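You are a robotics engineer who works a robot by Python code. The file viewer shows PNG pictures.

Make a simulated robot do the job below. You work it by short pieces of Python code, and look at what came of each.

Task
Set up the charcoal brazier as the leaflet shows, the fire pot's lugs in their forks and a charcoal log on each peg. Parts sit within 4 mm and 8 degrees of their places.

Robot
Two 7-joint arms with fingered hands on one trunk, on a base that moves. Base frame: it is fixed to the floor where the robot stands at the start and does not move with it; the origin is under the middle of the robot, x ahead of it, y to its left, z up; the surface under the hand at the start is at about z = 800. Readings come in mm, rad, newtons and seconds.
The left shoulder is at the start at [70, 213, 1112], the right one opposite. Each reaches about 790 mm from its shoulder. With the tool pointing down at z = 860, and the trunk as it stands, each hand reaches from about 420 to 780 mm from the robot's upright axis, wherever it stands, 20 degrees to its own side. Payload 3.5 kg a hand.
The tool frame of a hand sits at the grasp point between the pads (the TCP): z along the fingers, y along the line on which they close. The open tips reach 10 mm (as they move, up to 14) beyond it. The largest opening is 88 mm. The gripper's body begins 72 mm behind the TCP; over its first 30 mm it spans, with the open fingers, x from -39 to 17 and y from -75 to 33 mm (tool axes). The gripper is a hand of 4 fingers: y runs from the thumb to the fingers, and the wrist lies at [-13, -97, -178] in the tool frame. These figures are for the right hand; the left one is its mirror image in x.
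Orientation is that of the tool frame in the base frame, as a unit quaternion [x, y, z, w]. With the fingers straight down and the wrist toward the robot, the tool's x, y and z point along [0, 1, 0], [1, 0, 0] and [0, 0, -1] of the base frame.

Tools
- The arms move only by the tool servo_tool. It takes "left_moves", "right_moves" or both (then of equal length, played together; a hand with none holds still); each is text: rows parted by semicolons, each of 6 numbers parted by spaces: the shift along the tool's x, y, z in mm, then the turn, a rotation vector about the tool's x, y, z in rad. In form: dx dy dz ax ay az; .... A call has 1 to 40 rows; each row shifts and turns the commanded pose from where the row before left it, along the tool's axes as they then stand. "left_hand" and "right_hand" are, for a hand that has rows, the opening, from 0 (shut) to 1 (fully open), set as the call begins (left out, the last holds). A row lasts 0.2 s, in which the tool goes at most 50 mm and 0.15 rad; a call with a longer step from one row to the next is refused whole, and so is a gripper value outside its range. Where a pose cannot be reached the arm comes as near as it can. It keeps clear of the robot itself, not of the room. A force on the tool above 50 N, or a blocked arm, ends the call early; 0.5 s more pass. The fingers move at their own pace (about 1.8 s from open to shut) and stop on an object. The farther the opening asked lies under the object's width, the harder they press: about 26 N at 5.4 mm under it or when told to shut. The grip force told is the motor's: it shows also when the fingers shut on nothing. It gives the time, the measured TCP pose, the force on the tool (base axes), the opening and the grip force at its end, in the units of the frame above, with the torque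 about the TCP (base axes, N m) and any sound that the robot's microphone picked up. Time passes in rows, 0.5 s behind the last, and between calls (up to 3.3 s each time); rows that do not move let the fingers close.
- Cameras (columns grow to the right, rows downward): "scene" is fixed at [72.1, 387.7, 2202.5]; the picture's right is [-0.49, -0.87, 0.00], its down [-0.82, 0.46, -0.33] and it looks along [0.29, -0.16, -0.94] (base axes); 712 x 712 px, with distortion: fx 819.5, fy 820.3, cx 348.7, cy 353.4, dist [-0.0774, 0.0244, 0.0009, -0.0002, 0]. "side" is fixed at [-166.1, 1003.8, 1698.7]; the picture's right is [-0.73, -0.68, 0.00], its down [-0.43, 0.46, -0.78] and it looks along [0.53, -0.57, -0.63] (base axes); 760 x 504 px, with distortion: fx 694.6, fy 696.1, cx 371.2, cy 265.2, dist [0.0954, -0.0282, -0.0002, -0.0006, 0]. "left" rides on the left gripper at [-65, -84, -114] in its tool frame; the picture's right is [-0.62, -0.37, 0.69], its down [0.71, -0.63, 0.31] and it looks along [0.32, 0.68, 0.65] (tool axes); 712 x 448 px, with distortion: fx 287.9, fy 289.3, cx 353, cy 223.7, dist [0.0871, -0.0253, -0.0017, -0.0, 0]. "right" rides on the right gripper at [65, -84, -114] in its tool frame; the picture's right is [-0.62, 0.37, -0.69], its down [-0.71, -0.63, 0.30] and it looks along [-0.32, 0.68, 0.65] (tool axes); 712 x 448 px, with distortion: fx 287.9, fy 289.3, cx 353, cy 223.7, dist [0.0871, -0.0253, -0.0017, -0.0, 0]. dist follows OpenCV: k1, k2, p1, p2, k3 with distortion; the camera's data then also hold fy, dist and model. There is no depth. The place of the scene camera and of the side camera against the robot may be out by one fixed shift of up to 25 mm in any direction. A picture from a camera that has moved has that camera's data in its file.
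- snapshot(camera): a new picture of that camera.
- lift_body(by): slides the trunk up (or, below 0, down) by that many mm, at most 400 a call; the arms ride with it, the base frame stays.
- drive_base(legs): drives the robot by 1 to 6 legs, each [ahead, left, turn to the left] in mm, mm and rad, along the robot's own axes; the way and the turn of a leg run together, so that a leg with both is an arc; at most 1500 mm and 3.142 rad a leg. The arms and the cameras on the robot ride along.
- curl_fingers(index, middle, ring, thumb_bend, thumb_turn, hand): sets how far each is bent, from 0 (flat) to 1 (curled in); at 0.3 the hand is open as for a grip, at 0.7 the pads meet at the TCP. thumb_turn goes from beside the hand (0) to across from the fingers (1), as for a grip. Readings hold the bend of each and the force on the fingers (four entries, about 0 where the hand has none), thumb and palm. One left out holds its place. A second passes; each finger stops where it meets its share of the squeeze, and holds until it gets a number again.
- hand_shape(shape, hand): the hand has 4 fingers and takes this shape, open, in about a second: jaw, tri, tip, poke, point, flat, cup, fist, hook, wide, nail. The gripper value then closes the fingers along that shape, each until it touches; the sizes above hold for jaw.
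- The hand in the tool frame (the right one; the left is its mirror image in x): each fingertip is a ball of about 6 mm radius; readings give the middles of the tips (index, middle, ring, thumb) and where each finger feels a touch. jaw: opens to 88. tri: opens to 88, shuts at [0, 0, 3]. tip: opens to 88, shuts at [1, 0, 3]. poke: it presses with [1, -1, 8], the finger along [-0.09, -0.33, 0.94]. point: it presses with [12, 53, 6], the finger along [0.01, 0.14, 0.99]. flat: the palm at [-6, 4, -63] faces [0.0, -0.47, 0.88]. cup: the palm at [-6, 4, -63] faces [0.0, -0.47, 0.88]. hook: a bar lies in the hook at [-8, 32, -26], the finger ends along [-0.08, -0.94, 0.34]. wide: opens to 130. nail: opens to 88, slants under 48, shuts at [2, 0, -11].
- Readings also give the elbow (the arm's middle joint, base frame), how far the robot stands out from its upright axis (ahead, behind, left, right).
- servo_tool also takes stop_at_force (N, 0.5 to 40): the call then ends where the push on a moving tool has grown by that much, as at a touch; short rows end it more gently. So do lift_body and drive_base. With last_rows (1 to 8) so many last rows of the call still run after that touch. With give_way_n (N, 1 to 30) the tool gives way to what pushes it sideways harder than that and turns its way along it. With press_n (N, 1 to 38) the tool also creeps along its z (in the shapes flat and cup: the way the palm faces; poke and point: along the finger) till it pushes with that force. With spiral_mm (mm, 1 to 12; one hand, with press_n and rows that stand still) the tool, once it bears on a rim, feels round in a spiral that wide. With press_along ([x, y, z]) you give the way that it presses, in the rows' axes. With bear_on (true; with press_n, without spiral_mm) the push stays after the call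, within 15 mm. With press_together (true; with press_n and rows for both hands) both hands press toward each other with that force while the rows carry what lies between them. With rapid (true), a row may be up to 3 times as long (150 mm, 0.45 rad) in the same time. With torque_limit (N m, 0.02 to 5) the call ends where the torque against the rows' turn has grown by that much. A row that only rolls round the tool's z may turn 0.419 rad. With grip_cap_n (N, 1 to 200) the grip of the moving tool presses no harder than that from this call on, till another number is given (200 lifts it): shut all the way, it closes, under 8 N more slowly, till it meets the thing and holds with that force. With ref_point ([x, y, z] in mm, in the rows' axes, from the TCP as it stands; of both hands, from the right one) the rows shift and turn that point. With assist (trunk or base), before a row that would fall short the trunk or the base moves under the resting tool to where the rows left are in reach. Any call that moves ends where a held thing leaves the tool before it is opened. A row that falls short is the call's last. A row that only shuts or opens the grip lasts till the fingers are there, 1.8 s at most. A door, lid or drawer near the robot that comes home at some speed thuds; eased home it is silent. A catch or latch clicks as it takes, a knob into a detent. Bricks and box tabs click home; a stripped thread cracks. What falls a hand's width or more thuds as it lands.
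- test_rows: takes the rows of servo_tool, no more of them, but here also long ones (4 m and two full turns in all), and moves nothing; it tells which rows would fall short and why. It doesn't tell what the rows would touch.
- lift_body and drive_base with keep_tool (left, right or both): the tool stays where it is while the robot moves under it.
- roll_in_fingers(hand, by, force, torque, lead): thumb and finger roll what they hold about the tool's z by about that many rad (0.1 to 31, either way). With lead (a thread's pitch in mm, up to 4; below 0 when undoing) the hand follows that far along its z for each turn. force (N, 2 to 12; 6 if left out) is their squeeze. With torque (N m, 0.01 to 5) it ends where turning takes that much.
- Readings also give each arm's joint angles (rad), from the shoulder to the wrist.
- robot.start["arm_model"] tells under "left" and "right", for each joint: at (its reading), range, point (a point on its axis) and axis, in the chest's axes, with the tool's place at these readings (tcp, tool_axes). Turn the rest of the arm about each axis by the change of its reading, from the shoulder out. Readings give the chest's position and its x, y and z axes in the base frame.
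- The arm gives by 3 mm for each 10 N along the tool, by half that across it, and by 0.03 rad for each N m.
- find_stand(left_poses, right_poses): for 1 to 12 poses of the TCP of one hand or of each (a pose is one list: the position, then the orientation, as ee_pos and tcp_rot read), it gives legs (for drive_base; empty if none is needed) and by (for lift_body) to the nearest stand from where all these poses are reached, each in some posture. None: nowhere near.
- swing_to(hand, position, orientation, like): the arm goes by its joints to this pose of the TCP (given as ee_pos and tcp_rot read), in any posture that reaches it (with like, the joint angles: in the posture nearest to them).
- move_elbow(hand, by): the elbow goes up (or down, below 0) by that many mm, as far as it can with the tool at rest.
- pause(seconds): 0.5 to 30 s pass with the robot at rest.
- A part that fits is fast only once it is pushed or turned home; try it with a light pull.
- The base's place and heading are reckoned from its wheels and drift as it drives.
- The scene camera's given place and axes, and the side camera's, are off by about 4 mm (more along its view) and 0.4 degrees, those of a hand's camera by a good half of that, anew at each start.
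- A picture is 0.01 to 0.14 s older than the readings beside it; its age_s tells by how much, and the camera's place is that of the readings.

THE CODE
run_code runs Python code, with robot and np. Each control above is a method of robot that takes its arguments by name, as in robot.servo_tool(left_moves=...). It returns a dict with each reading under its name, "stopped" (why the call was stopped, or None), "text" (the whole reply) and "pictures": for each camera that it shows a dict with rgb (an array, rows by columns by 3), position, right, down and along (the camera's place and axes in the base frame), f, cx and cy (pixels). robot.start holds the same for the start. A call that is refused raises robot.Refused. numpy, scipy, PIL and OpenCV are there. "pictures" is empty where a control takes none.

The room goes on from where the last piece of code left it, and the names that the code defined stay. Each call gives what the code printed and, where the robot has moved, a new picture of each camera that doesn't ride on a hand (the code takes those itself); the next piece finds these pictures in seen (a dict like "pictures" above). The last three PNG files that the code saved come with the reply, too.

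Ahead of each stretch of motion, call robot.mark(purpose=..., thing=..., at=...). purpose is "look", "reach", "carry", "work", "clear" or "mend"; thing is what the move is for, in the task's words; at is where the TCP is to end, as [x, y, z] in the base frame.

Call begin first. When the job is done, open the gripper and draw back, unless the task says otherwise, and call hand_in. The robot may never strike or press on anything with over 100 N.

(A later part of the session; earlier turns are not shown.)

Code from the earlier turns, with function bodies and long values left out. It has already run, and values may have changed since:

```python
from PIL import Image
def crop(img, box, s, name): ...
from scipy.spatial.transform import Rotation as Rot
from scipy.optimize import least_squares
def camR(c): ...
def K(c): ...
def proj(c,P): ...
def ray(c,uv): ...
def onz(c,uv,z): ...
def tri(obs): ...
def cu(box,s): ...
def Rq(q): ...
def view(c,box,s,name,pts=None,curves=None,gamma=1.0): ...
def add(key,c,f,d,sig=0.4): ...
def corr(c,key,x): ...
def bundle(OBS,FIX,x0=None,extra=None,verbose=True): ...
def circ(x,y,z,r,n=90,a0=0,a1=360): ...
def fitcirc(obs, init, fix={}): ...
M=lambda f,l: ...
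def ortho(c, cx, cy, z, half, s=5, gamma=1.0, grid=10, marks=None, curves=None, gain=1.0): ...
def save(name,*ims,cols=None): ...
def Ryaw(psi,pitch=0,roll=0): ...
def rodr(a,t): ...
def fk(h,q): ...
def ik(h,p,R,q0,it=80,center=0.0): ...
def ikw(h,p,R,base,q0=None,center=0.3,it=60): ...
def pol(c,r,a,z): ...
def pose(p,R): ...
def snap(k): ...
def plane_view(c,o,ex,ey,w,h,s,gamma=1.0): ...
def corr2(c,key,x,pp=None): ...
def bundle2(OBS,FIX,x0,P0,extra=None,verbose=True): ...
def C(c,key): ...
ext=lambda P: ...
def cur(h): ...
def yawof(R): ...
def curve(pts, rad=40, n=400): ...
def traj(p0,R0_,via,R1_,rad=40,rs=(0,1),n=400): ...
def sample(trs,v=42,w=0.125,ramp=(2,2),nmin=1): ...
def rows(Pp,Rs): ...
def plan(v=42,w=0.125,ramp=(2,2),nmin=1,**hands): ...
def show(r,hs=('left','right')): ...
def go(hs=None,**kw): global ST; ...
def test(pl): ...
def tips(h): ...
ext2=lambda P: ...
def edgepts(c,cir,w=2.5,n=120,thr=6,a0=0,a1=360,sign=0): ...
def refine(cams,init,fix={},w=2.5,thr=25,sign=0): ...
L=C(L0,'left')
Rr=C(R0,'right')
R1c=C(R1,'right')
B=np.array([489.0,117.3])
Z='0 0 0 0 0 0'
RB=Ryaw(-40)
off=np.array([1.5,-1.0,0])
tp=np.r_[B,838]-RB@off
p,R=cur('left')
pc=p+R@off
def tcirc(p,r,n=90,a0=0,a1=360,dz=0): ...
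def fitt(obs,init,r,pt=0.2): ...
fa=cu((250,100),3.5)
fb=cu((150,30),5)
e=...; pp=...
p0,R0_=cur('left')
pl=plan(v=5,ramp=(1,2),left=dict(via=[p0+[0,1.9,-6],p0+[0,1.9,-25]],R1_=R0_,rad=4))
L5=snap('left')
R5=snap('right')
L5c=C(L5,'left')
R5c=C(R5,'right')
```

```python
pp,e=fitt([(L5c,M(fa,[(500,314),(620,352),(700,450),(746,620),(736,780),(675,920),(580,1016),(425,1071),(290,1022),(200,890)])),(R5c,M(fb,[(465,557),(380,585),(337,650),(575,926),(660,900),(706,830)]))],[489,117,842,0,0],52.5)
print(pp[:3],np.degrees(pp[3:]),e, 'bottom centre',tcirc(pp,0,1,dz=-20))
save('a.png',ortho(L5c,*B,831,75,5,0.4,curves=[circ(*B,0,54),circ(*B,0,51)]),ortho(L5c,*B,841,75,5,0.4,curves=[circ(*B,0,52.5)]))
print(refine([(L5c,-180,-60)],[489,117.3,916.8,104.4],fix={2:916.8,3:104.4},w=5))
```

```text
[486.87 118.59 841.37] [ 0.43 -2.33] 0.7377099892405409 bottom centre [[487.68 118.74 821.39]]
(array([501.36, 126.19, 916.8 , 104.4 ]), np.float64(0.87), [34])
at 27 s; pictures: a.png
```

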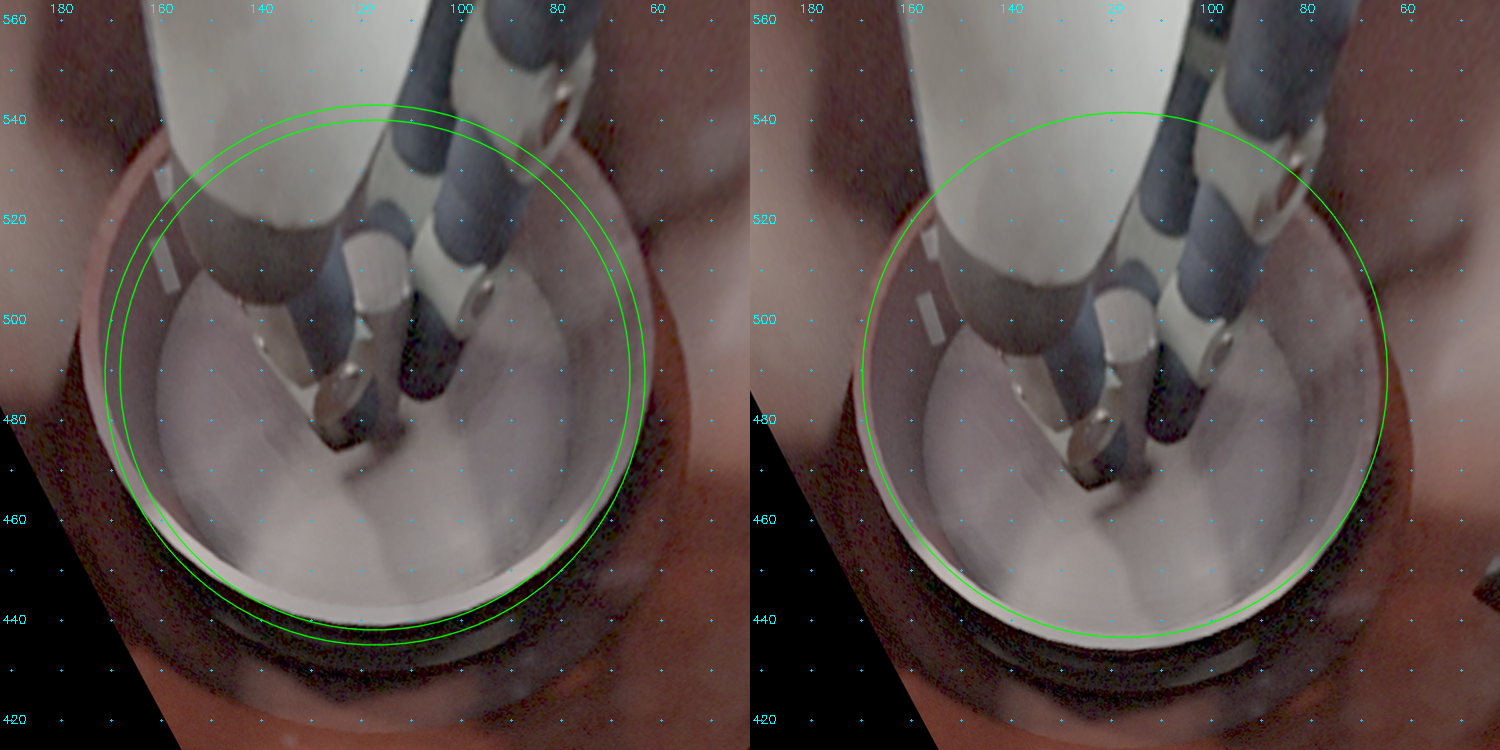

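```python
Sx=C(seen['scene'],'scene'); Dx=C(seen['side'],'side')
print('pot',refine([(Sx,30,200),(Dx,-70,20),(C(R5,'right'),40,80)],[448.3,344,861.8,66],fix={2:861.8,3:66}))
p0,R0_=cur('left')
pl=plan(v=35,left=dict(via=[p0+[0,0,130],[440,260,975]],R1_=Ryaw(-52),rad=45,rs=(0.3,1)))
pl['left_moves']=Z+'; '+Z+'; '+Z+'; '+pl['left_moves']
robot.mark(purpose='clear',thing='ash pan',at=[440,260,975])
go(**pl,left_hand=0.3,grip_cap_n=200)
La=snap('left'); Ra=snap('right'); Sa=snap('scene'); Da=snap('side')
Lac=C(La,'left'); Rac=C(Ra,'right'); Sac=C(Sa,'scene'); Dac=C(Da,'side')
save('a.png',*[ortho(c,*B,842,75,5,0.5,curves=[circ(*B,0,52.5)]) for c in (Sac,Rac,Lac,Dac)],cols=2)
view(Lac,(0,0,712,448),2,'b.png',gamma=0.7)
```

```text
pot (array([447.22, 345.15, 861.8 ,  66.  ]), np.float64(0.39), [70, 120, 22])
t 31.1 stopped: None
  left [438.5 261.7 973.3] yaw -52.1 z-axis [-0. -0. -1.] F [0.2, 0.3, 0.6] M [-0.02, -0.04, -0.02] w 26.1 gf 0.2 ff [0.0, 0.1, 0.1, 0.0, 0.1, 0.1]
    tips [[-4.6, 18.5, 3.2], [9.9, 19.0, 3.0], [23.5, 20.0, 0.1], [-0.5, -19.3, 2.7]] q [2.855, 0.396, 0.188, 2.386, -0.073, -0.105, -0.899]
  > left joints allow a turn about the tool's z of: [2.443, -1.92]
at 31 s; pictures: scene, side, a.png, b.png
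```

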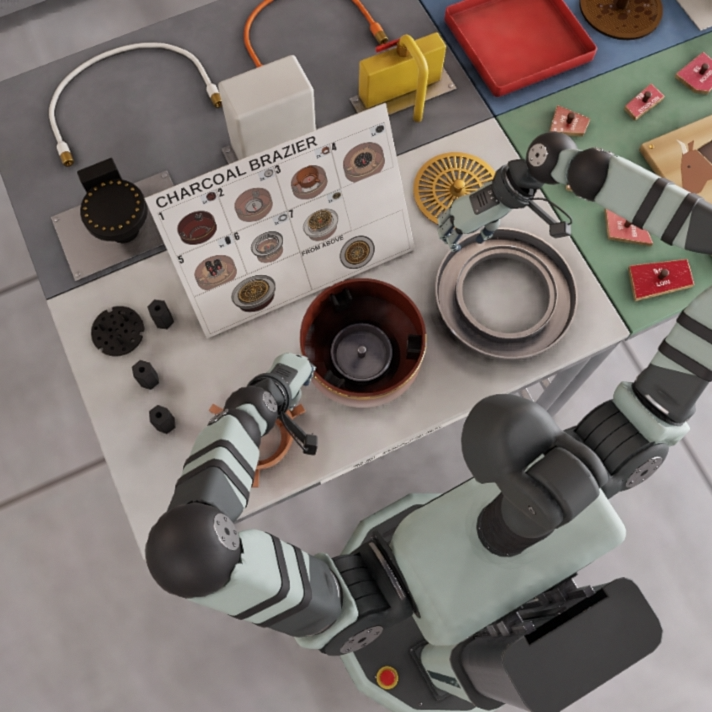

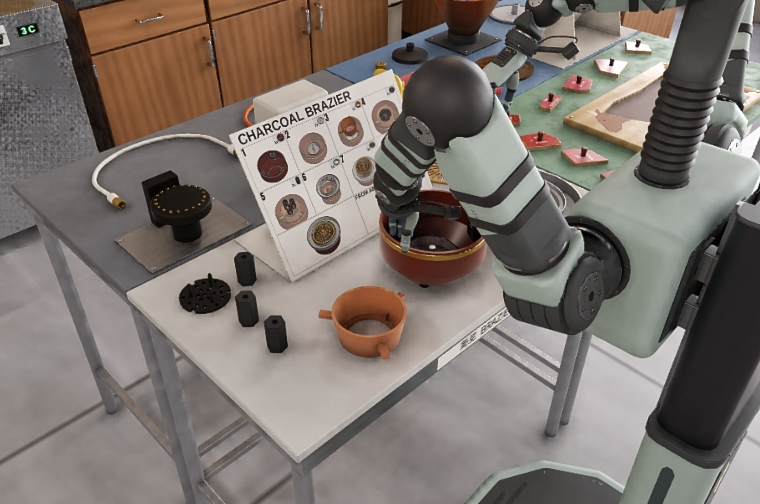

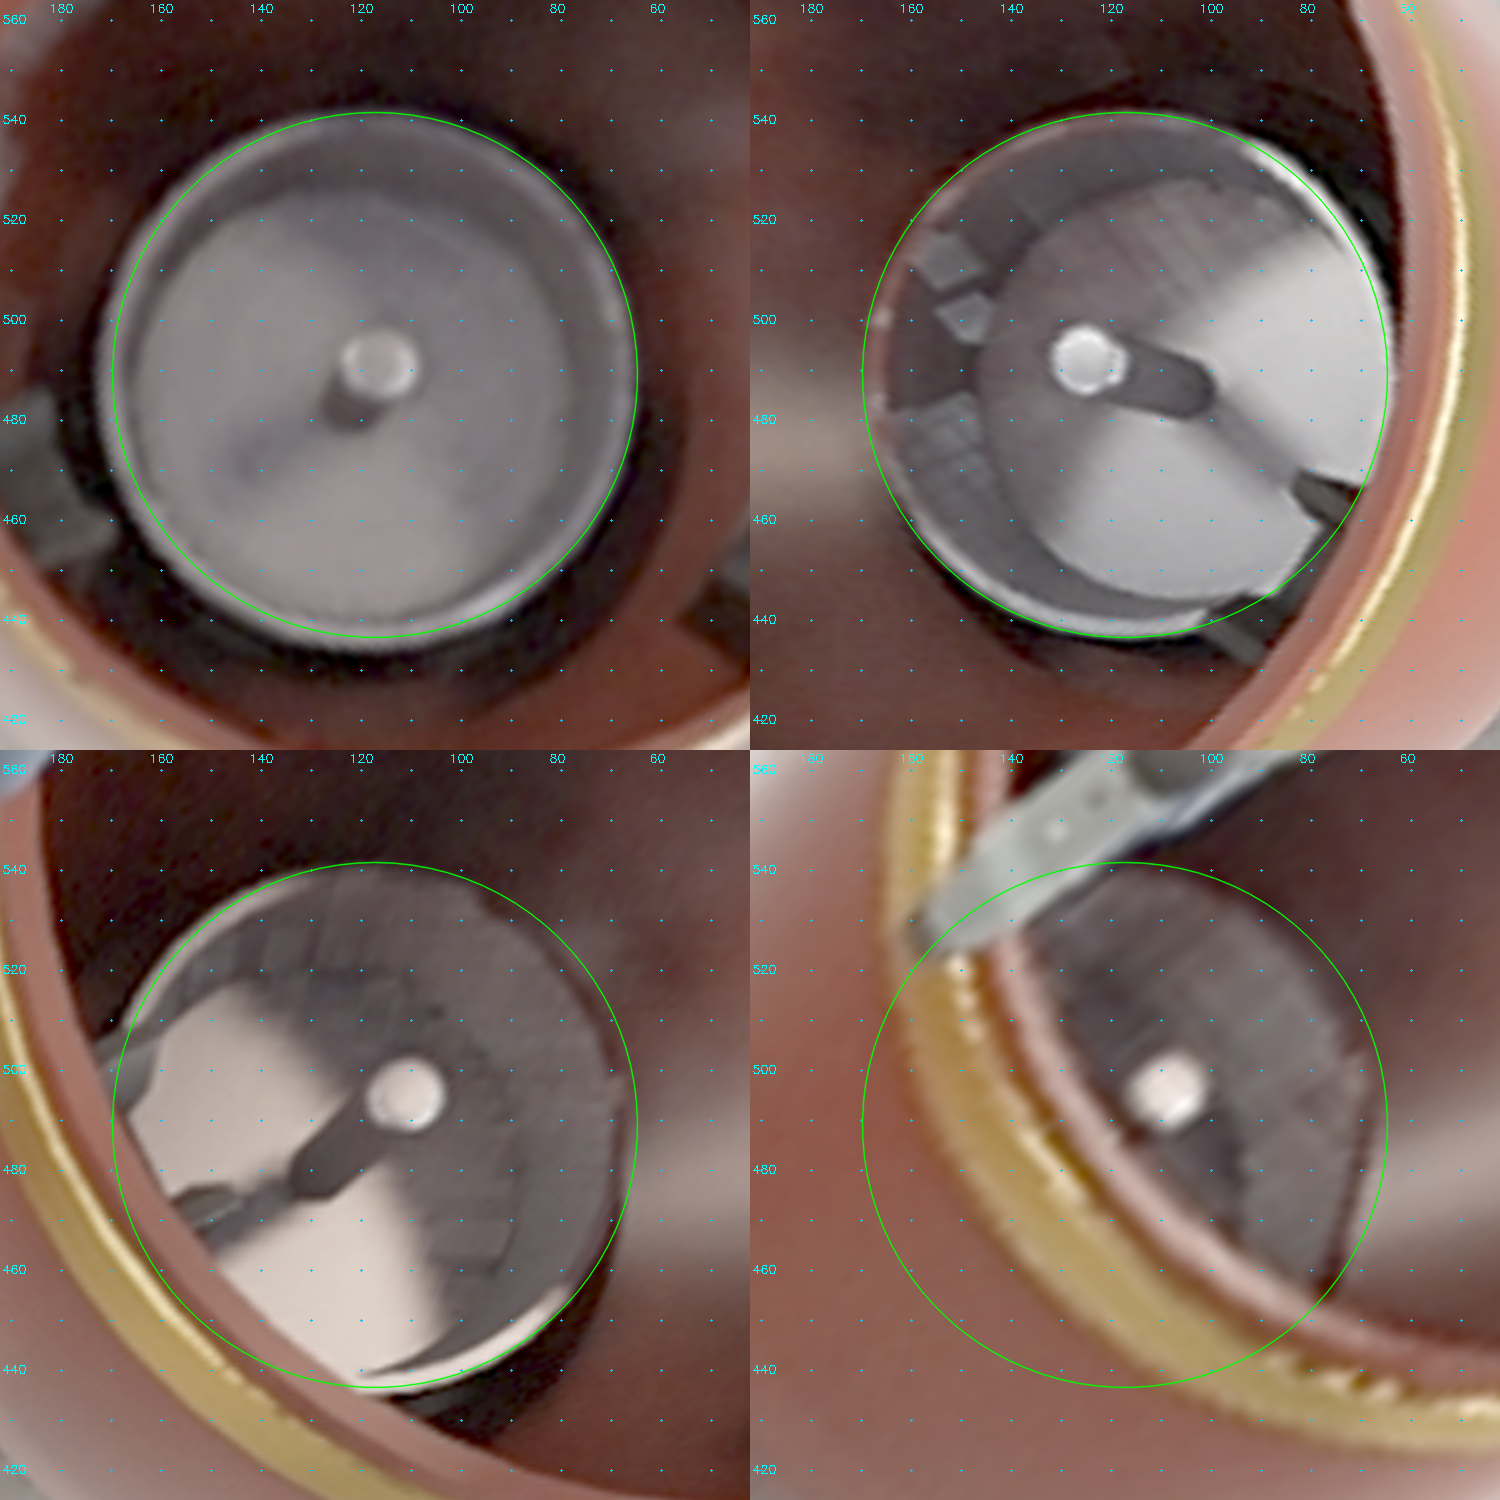

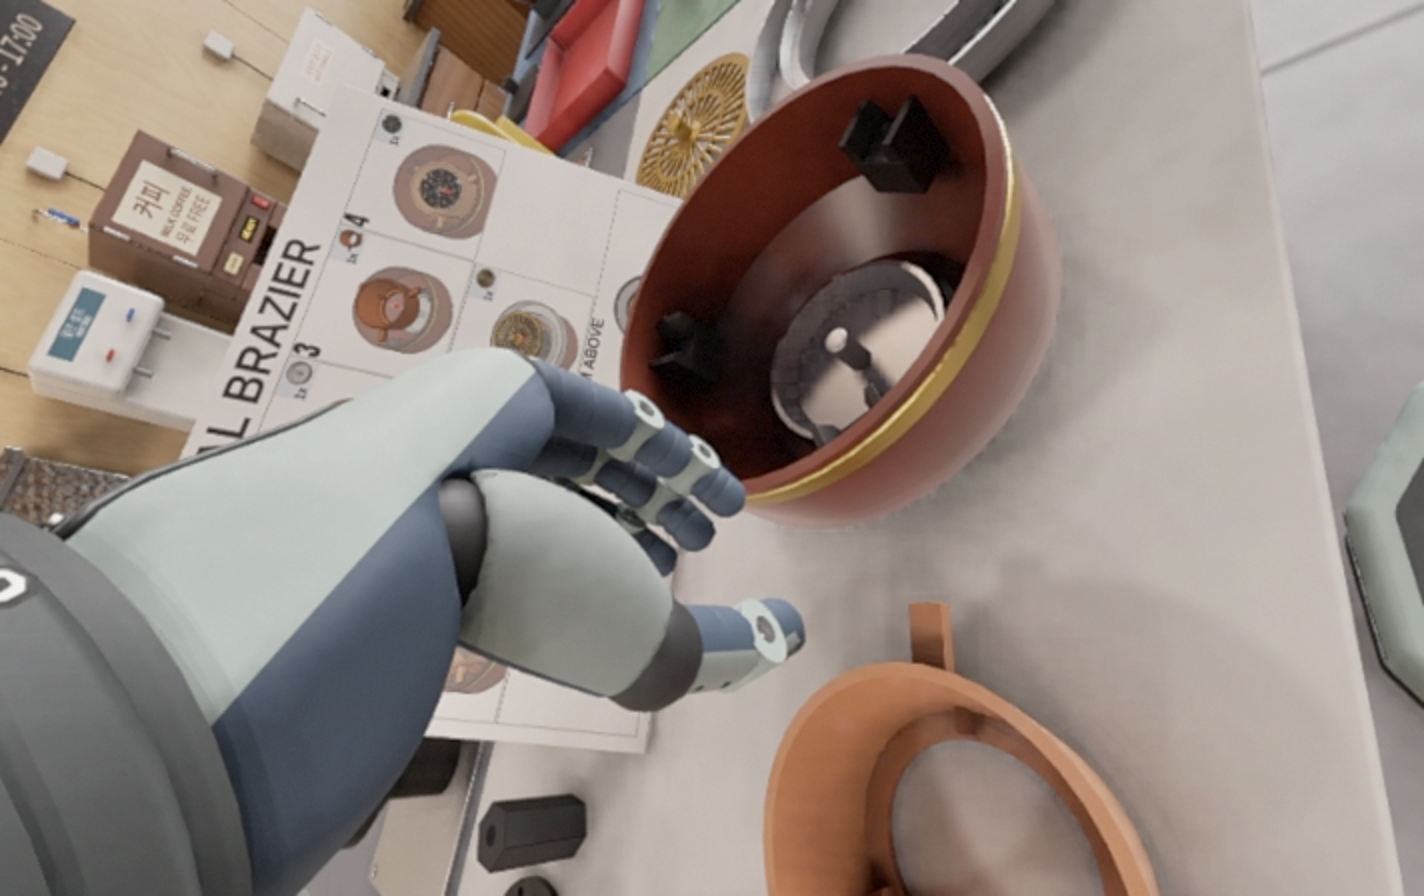

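```python
def zoom(c,Pc,half,s,gamma=0.45,curves=None,pts=None):
    u=proj(c,Pc)[0]; box=(int(u[0]-half),int(u[1]-half),int(u[0]-half)+2*half,int(u[1]-half)+2*half)
    view(c,box,s,'/tmp/z.png',gamma=gamma,curves=curves,pts=pts); return np.array(Image.open('/tmp/z.png'))
def forkmodel(B,a,zf=888,zt=905,ri=77,ro=98,w=15,g=8.5):
    ca,sa_=np.cos(np.radians(a)),np.sin(np.radians(a))
    T=lambda r,t,z:[B[0]+r*ca-t*sa_,B[1]+r*sa_+t*ca,z]
    prof=[(-w,zt),(-w,zf-20),(w,zf-20),(w,zt),(w-3,zt),(g,zf+7),(g,zf),(-g,zf),(-g,zf+7),(-w+3,zt),(-w,zt)]
    return np.array([T(ri,t,z) for t,z in prof])
A0=-5.5
fm=[forkmodel(B,A0+120*k) for k in range(3)]
def fz(c,k,half=34): return zoom(c,pol(B,86,A0+120*k,890),half,250/half,curves=[fm[k%3]])
save('a.png',fz(Rr,0,50),fz(R1c,0,50),fz(L,0),fz(L,1,50),fz(Rac,1,25),fz(Rac,0,25),fz(Lac,2),fz(Lac,0),fz(Sac,2,20),cols=3)
save('b.png',*[ortho(c,447.2,345.2,851,100,4,0.8) for c in (Lac,Sx)])
```

```text
at 31 s; pictures: z.png, a.png, b.png
```

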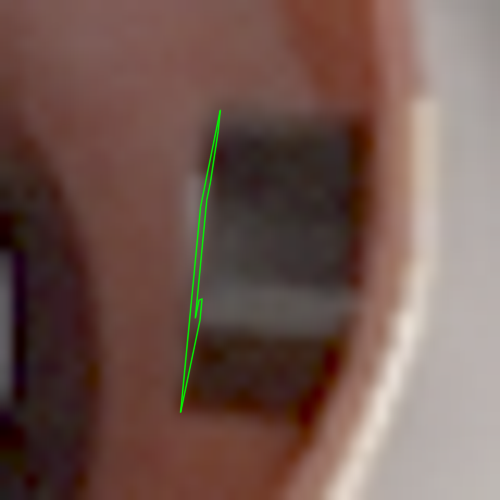

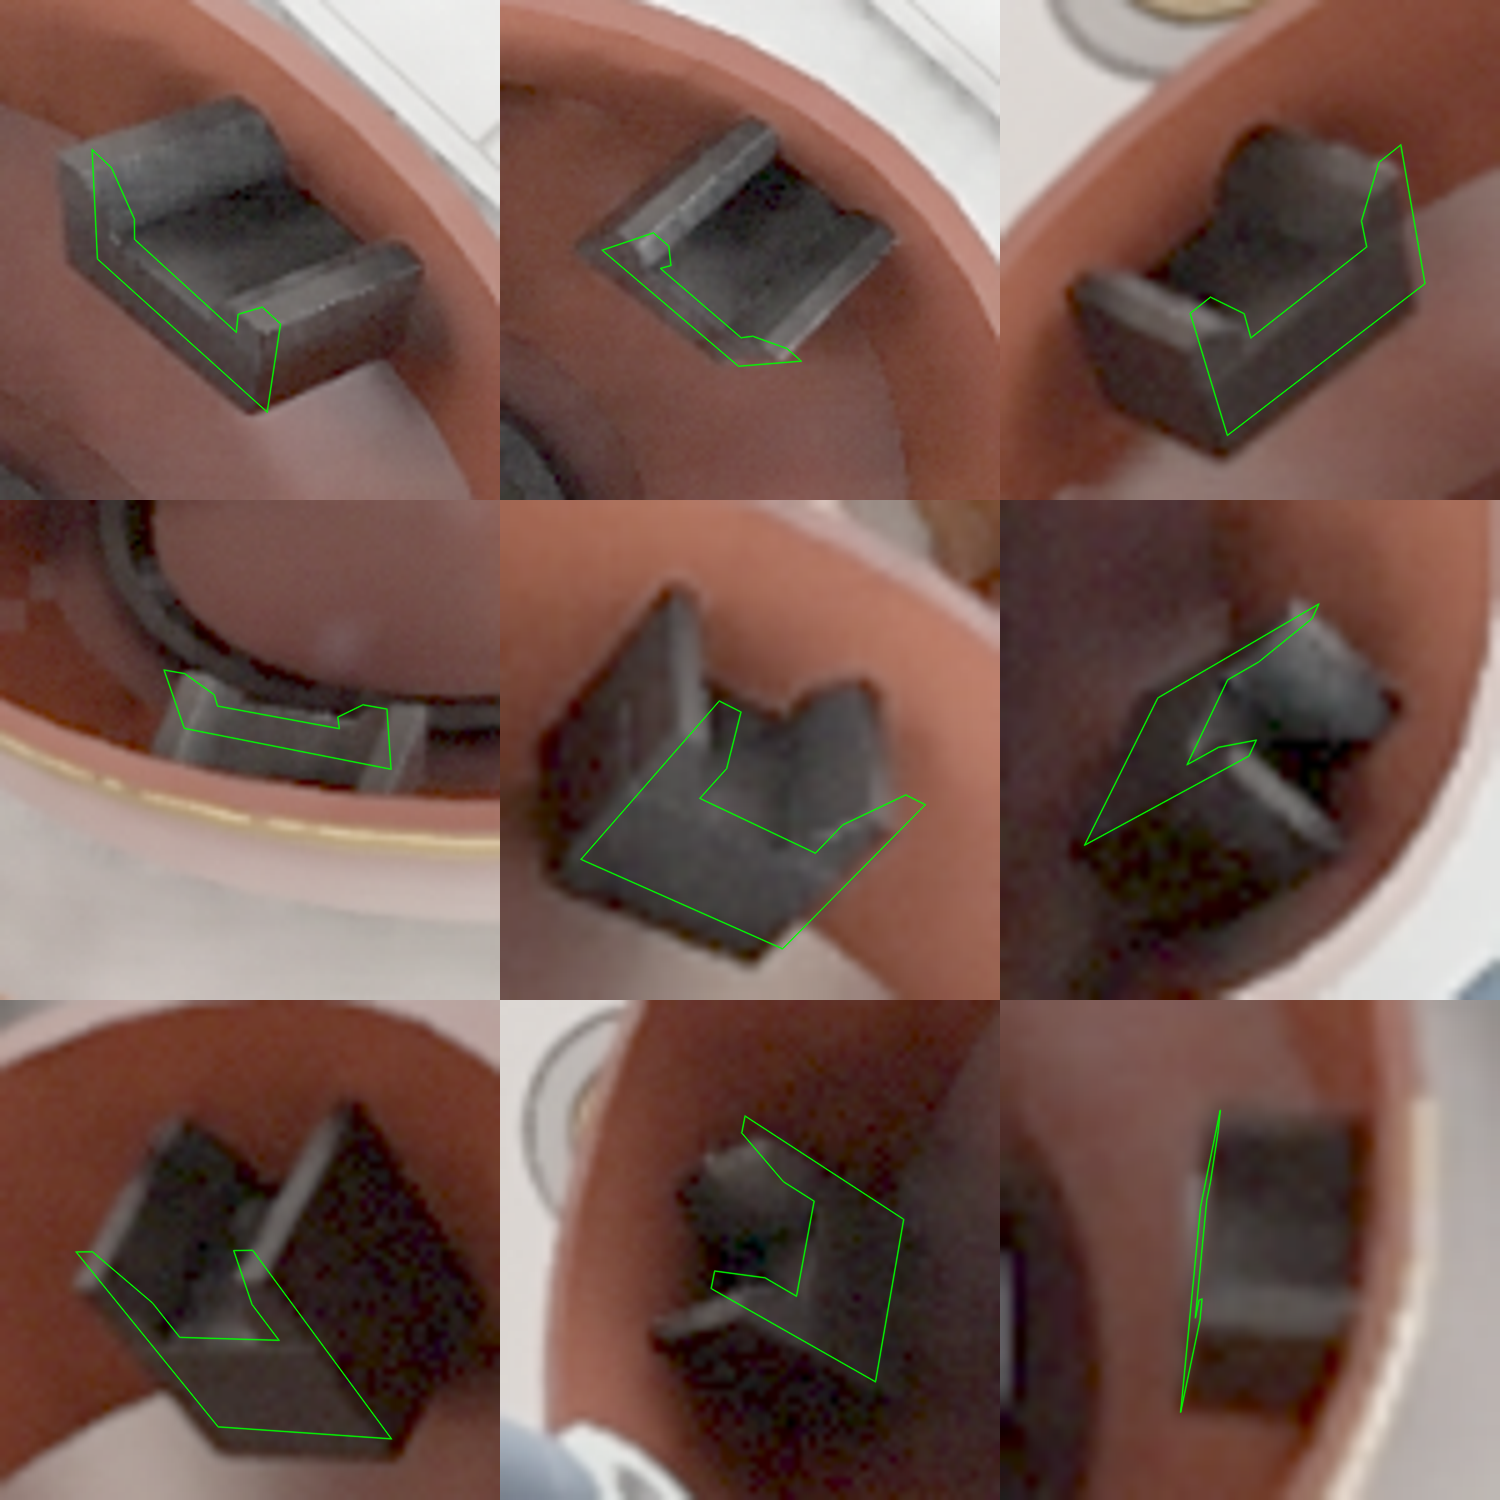

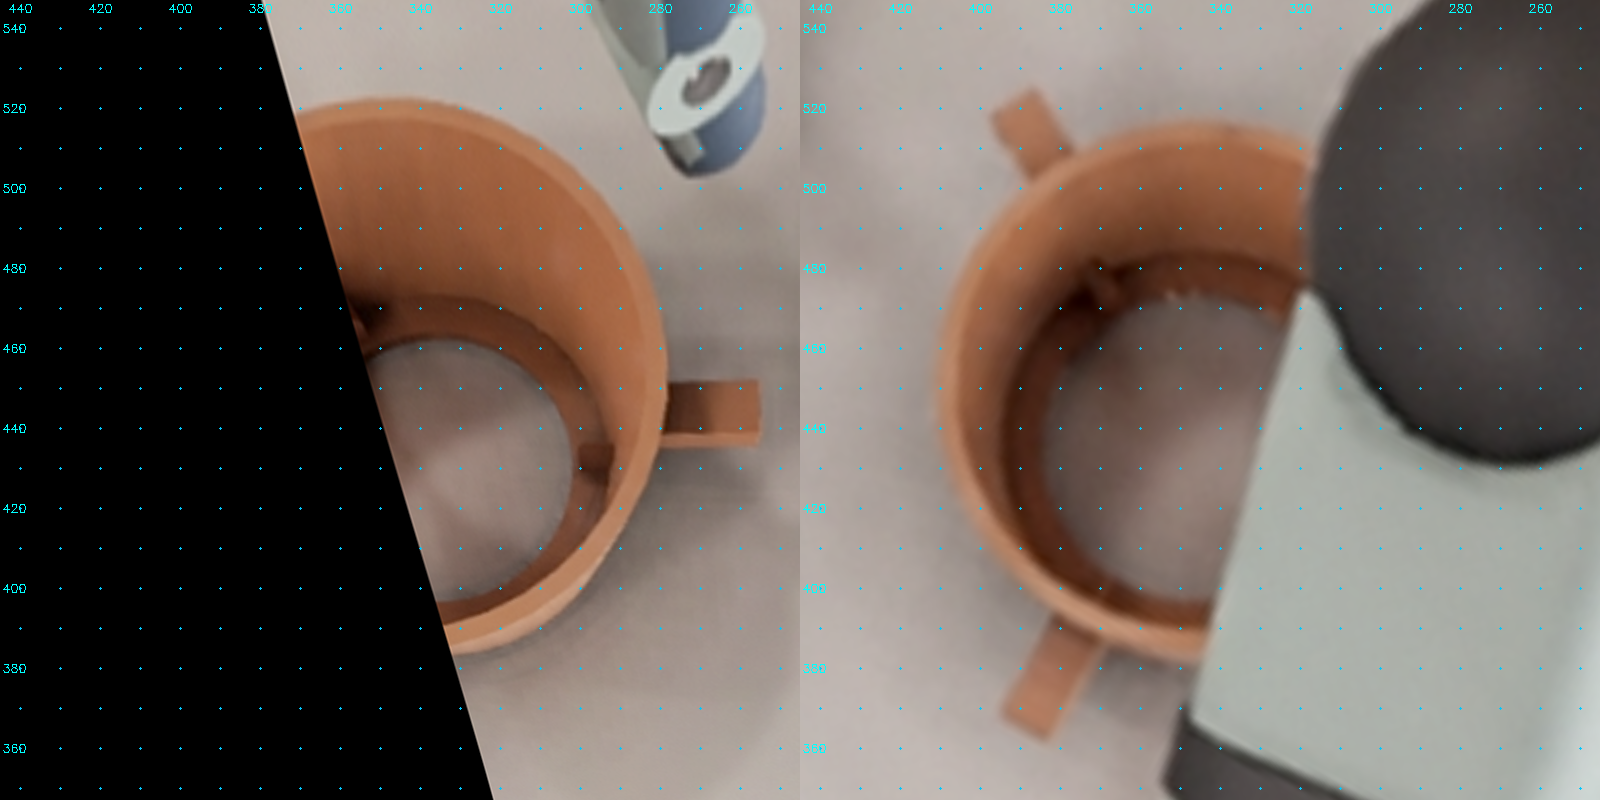

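```python
def tile(c,k,half):
    u=proj(c,pol(B,86,A0+120*k,890))[0]; return cu((int(u[0]-half),int(u[1]-half)),250/half)
FO=[]
def addf(c,k,half,l):
    f=tile(c,k,half)
    for sg,lev,uv in l: FO.append((c,k,sg,lev,f(*uv)))
addf(Rr,0,50,[(1,'t',(58,155)),(1,'b',(68,258)),(-1,'b',(250,414)),(-1,'t',(263,336))])
addf(L,0,34,[(1,'b',(222,460)),(-1,'b',(418,308)),(-1,'t',(400,172)),(1,'t',(195,338))])
addf(Rac,1,25,[(1,'b',(56,393)),(-1,'b',(255,466)),(1,'t',(190,238)),(-1,'t',(390,330))])
addf(Lac,2,34,[(1,'b',(218,452)),(-1,'b',(400,457)),(1,'t',(75,285)),(-1,'t',(258,277))])
addf(R1c,0,50,[(1,'b',(76,246)),(-1,'b',(226,364)),(-1,'t',(282,360))])
def fr(v):
    a,ri,w,zt,zb=v; r=[]
    for c,k,sg,lev,uv in FO:
        an=np.radians(a+120*k); t=sg*w
        r.append(proj(c,[B[0]+ri*np.cos(an)-t*np.sin(an),B[1]+ri*np.sin(an)+t*np.cos(an),zt if lev=='t' else zb])[0]-uv)
    return np.ravel(r)
s=least_squares(fr,[-5.5,76,15,902,866]); print(s.x,np.round(s.fun,1))
FA=s.x[0]
fm=[forkmodel(B,FA+120*k,zf=886.5,zt=s.x[3],ri=s.x[1],w=s.x[2],g=9) for k in range(3)]
save('a.png',fz(Rr,0,50),fz(R1c,0,50),fz(L,0),fz(L,1,50),fz(Rac,1,25),fz(Lac,2),cols=3)
PT=np.array([447.3,345.0]); LA=30.5
for nm,uv in (('a',(516+0,392)),): pass
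def gpose(c,r,a,z,tilt=0): return pol(c,r,a,z),Ryaw(a-180,pitch=tilt)
aL,aR=LA+90,LA+270
pL,RL=gpose(PT,62.5,aL,846); pR,RR=gpose(PT,62.5,aR,846)
pl=plan(left=dict(via=[pL+[0,0,110],pL+[0,0,40]],R1_=RL,rad=70,rs=(0,.8)),right=dict(via=[[490,150,1030],pR+[0,0,130],pR+[0,0,40]],R1_=RR,rad=70,rs=(0,.85)))
test(pl)
```

```text
[ -4.07  75.78  15.49 900.4  864.16] [ 1.  -0.1  0.6  0.6  0.4  0.4  0.1 -1.1  0.4  0.5  0.6 -0.2 -0.1  0.2 -0.9  1.2 -0.5 -1.6  0.5 -0.2 -0.6 -1.4  0.8 -0.6 -0.7  0.2 -1.1  0.7  0.1
  0.3  0.1  0.8  0.   0.9 -0.8  0.4 -0.2  0.2]
13 rows: every row is in reach
left fingertips at the last pose, as now bent (base frame): [[422.0, 379.0, 885.0], [435.0, 386.0, 885.0], [446.0, 392.0, 888.0], [406.0, 415.0, 885.0]]
right fingertips at the last pose, as now bent (base frame): [[467.0, 305.0, 883.0], [479.0, 313.0, 883.0], [490.0, 320.0, 886.0], [491.0, 274.0, 883.0]]
at 31 s; pictures: scene, side, z.png, a.png
```

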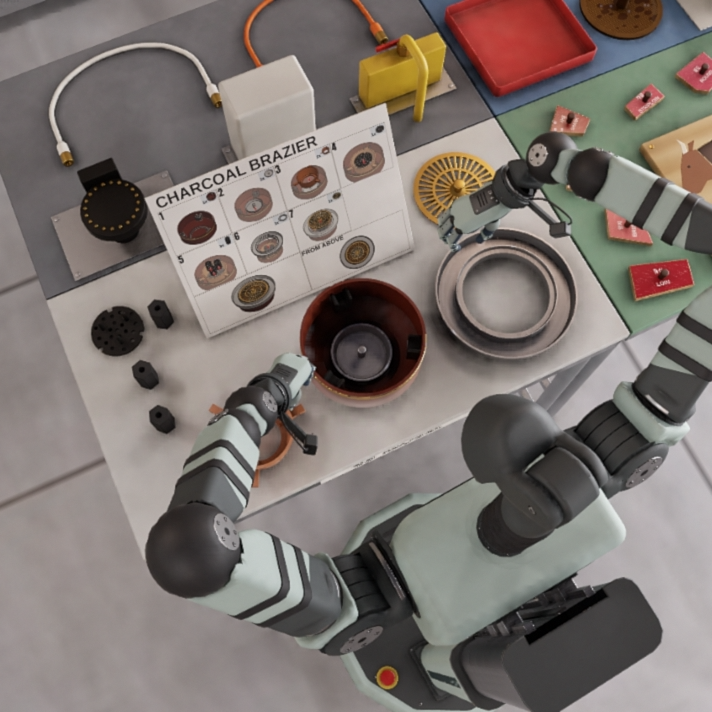

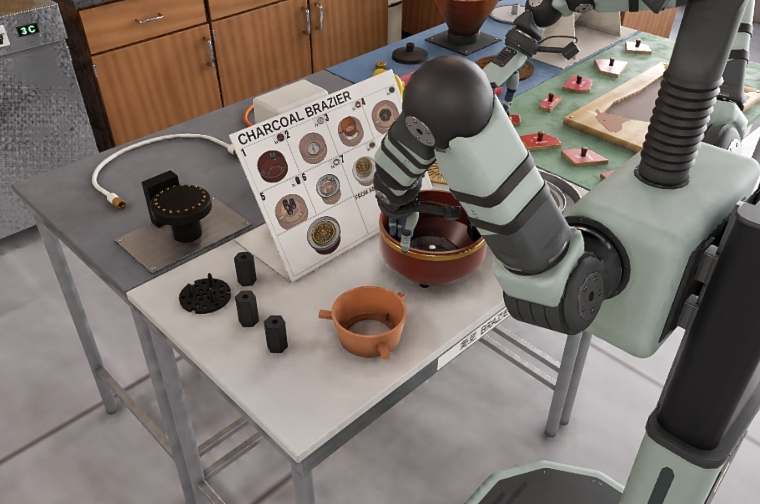

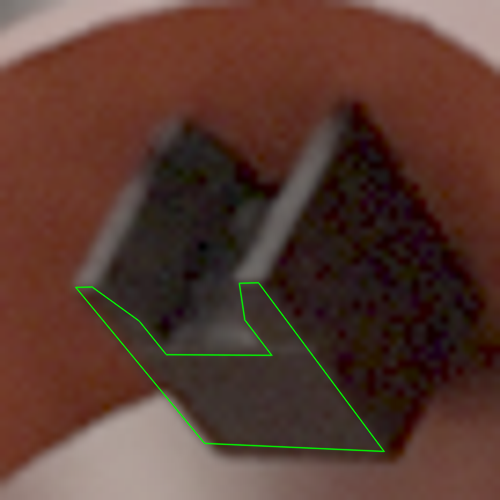

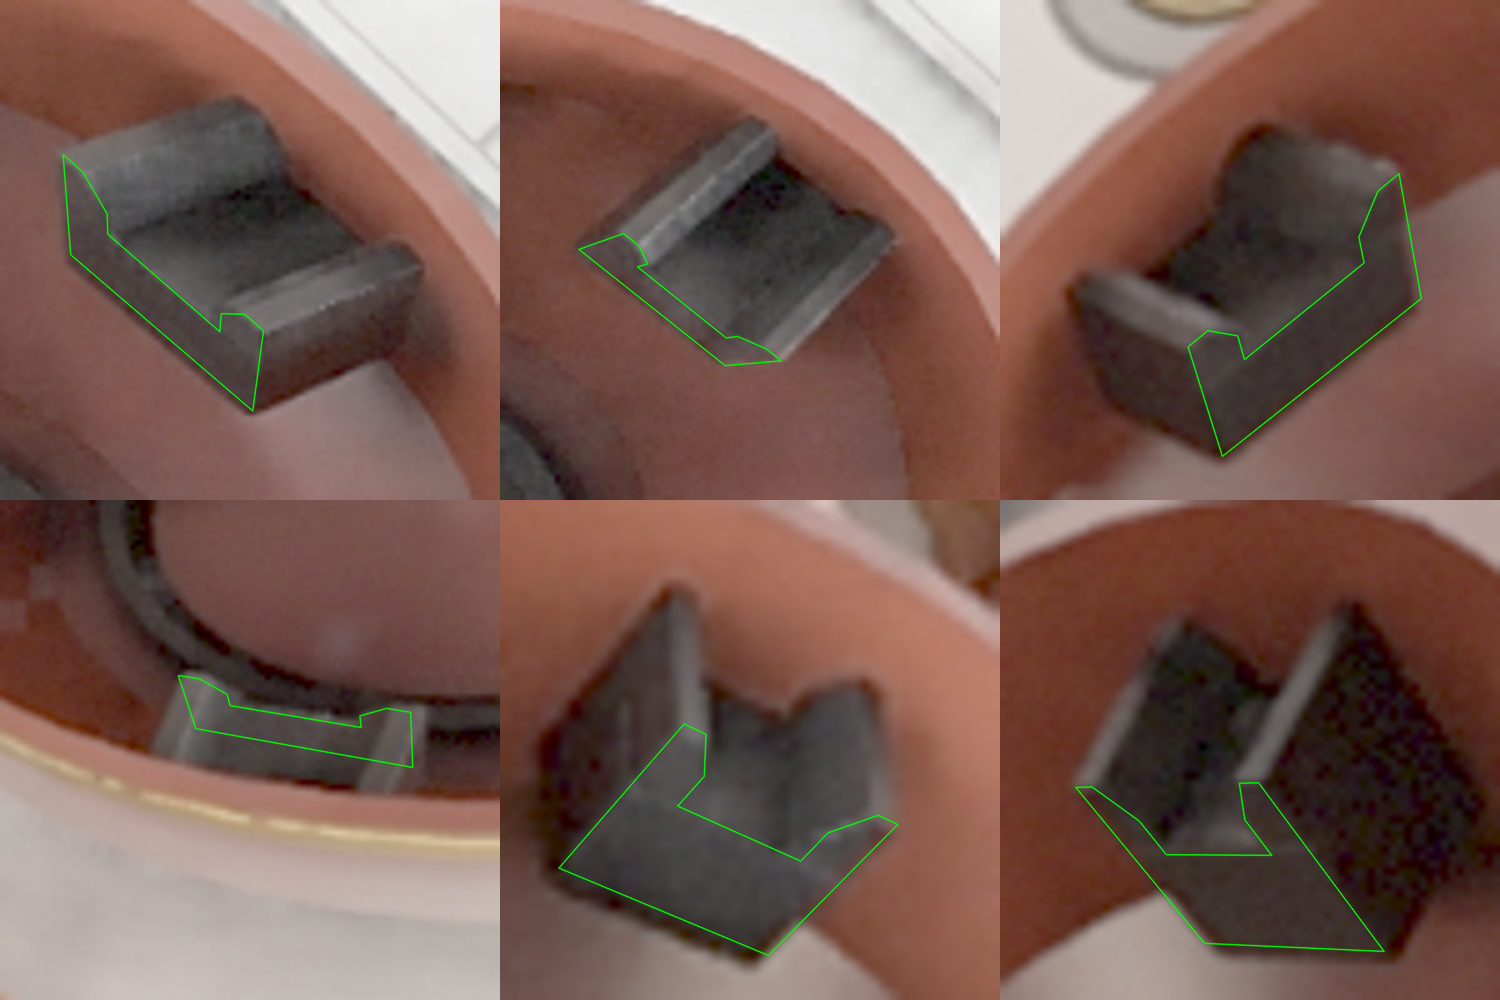

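```python
PT=np.array([447.0,345.0]); LA=31.5
aL,aR=LA+90,LA+270
pL,RL=gpose(PT,60,aL,846); pR,RR=gpose(PT,60,aR,846)
pl=plan(ramp=(2,3),left=dict(via=[pL+[0,0,110],pL+[0,0,38]],R1_=RL,rad=70,rs=(0,.8)),right=dict(via=[[490,150,1030],pR+[0,0,130],pR+[0,0,38]],R1_=RR,rad=70,rs=(0,.85)))
robot.mark(purpose='reach',thing='fire pot',at=list(pL))
go(**pl,left_hand=0.32,right_hand=0.32); print(pL,pR)
La=snap('left'); Ra=snap('right'); Lac=C(La,'left'); Rac=C(Ra,'right')
def lugs(c,a,z=851,r0=64,r1=91,w=7):
    out=[]
    for k in range(3):
        an=np.radians(a+120*k); T=lambda r,t:[c[0]+r*np.cos(an)-t*np.sin(an),c[1]+r*np.sin(an)+t*np.cos(an),z]
        out.append(np.array([T(r0,w),T(r1,w),T(r1,-w),T(r0,-w)]))
    return out
cs=[circ(*PT,861.8,66)]+lugs(PT,LA)
view(Lac,(250,0,712,448),3,'a.png',curves=cs,pts=tips('left'),gamma=0.8)
view(Rac,(0,0,462,448),3,'b.png',curves=cs,pts=tips('right'),gamma=0.8)
```

```text
t 35.0 stopped: None
  left [417.  394.5 886.3] yaw -58.2 z-axis [ 0.  0. -1.] F [0.8, 0.0, 0.0] M [0.03, -0.03, 0.0] w 27.9 gf 0.0 ff [0.1, 0.1, 0.0, 0.0, 0.1, 0.0]
    tips [[-4.4, 20.4, 3.2], [10.2, 20.2, 3.0], [23.2, 21.5, 0.2], [0.1, -21.1, 2.6]] q [2.758, 0.625, -0.349, 2.323, -0.26, -0.215, -1.562]
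  right [479.7 294.  884.8] yaw 121.4 z-axis [ 0. -0. -1.] F [0.4, -0.2, -0.1] M [0.01, 0.03, 0.0] w 27.6 gf 0.0 ff [0.0, 0.1, 0.1, 0.1, 0.0, 0.0]
    tips [[4.9, 20.2, 3.1], [-8.8, 19.7, 3.3], [-23.7, 21.5, 0.8], [-0.4, -20.9, 2.6]] q [2.0, -0.199, 0.75, 1.272, -0.072, -0.82, -1.539]
  > left joints allow a turn about the tool's z of: [2.269, -0.524]
  > right joints allow a turn about the tool's z of: [1.745, -0.524]
[415.65 396.16 846.  ] [478.35 293.84 846.  ]
at 35 s; pictures: scene, side, a.png, b.png
```

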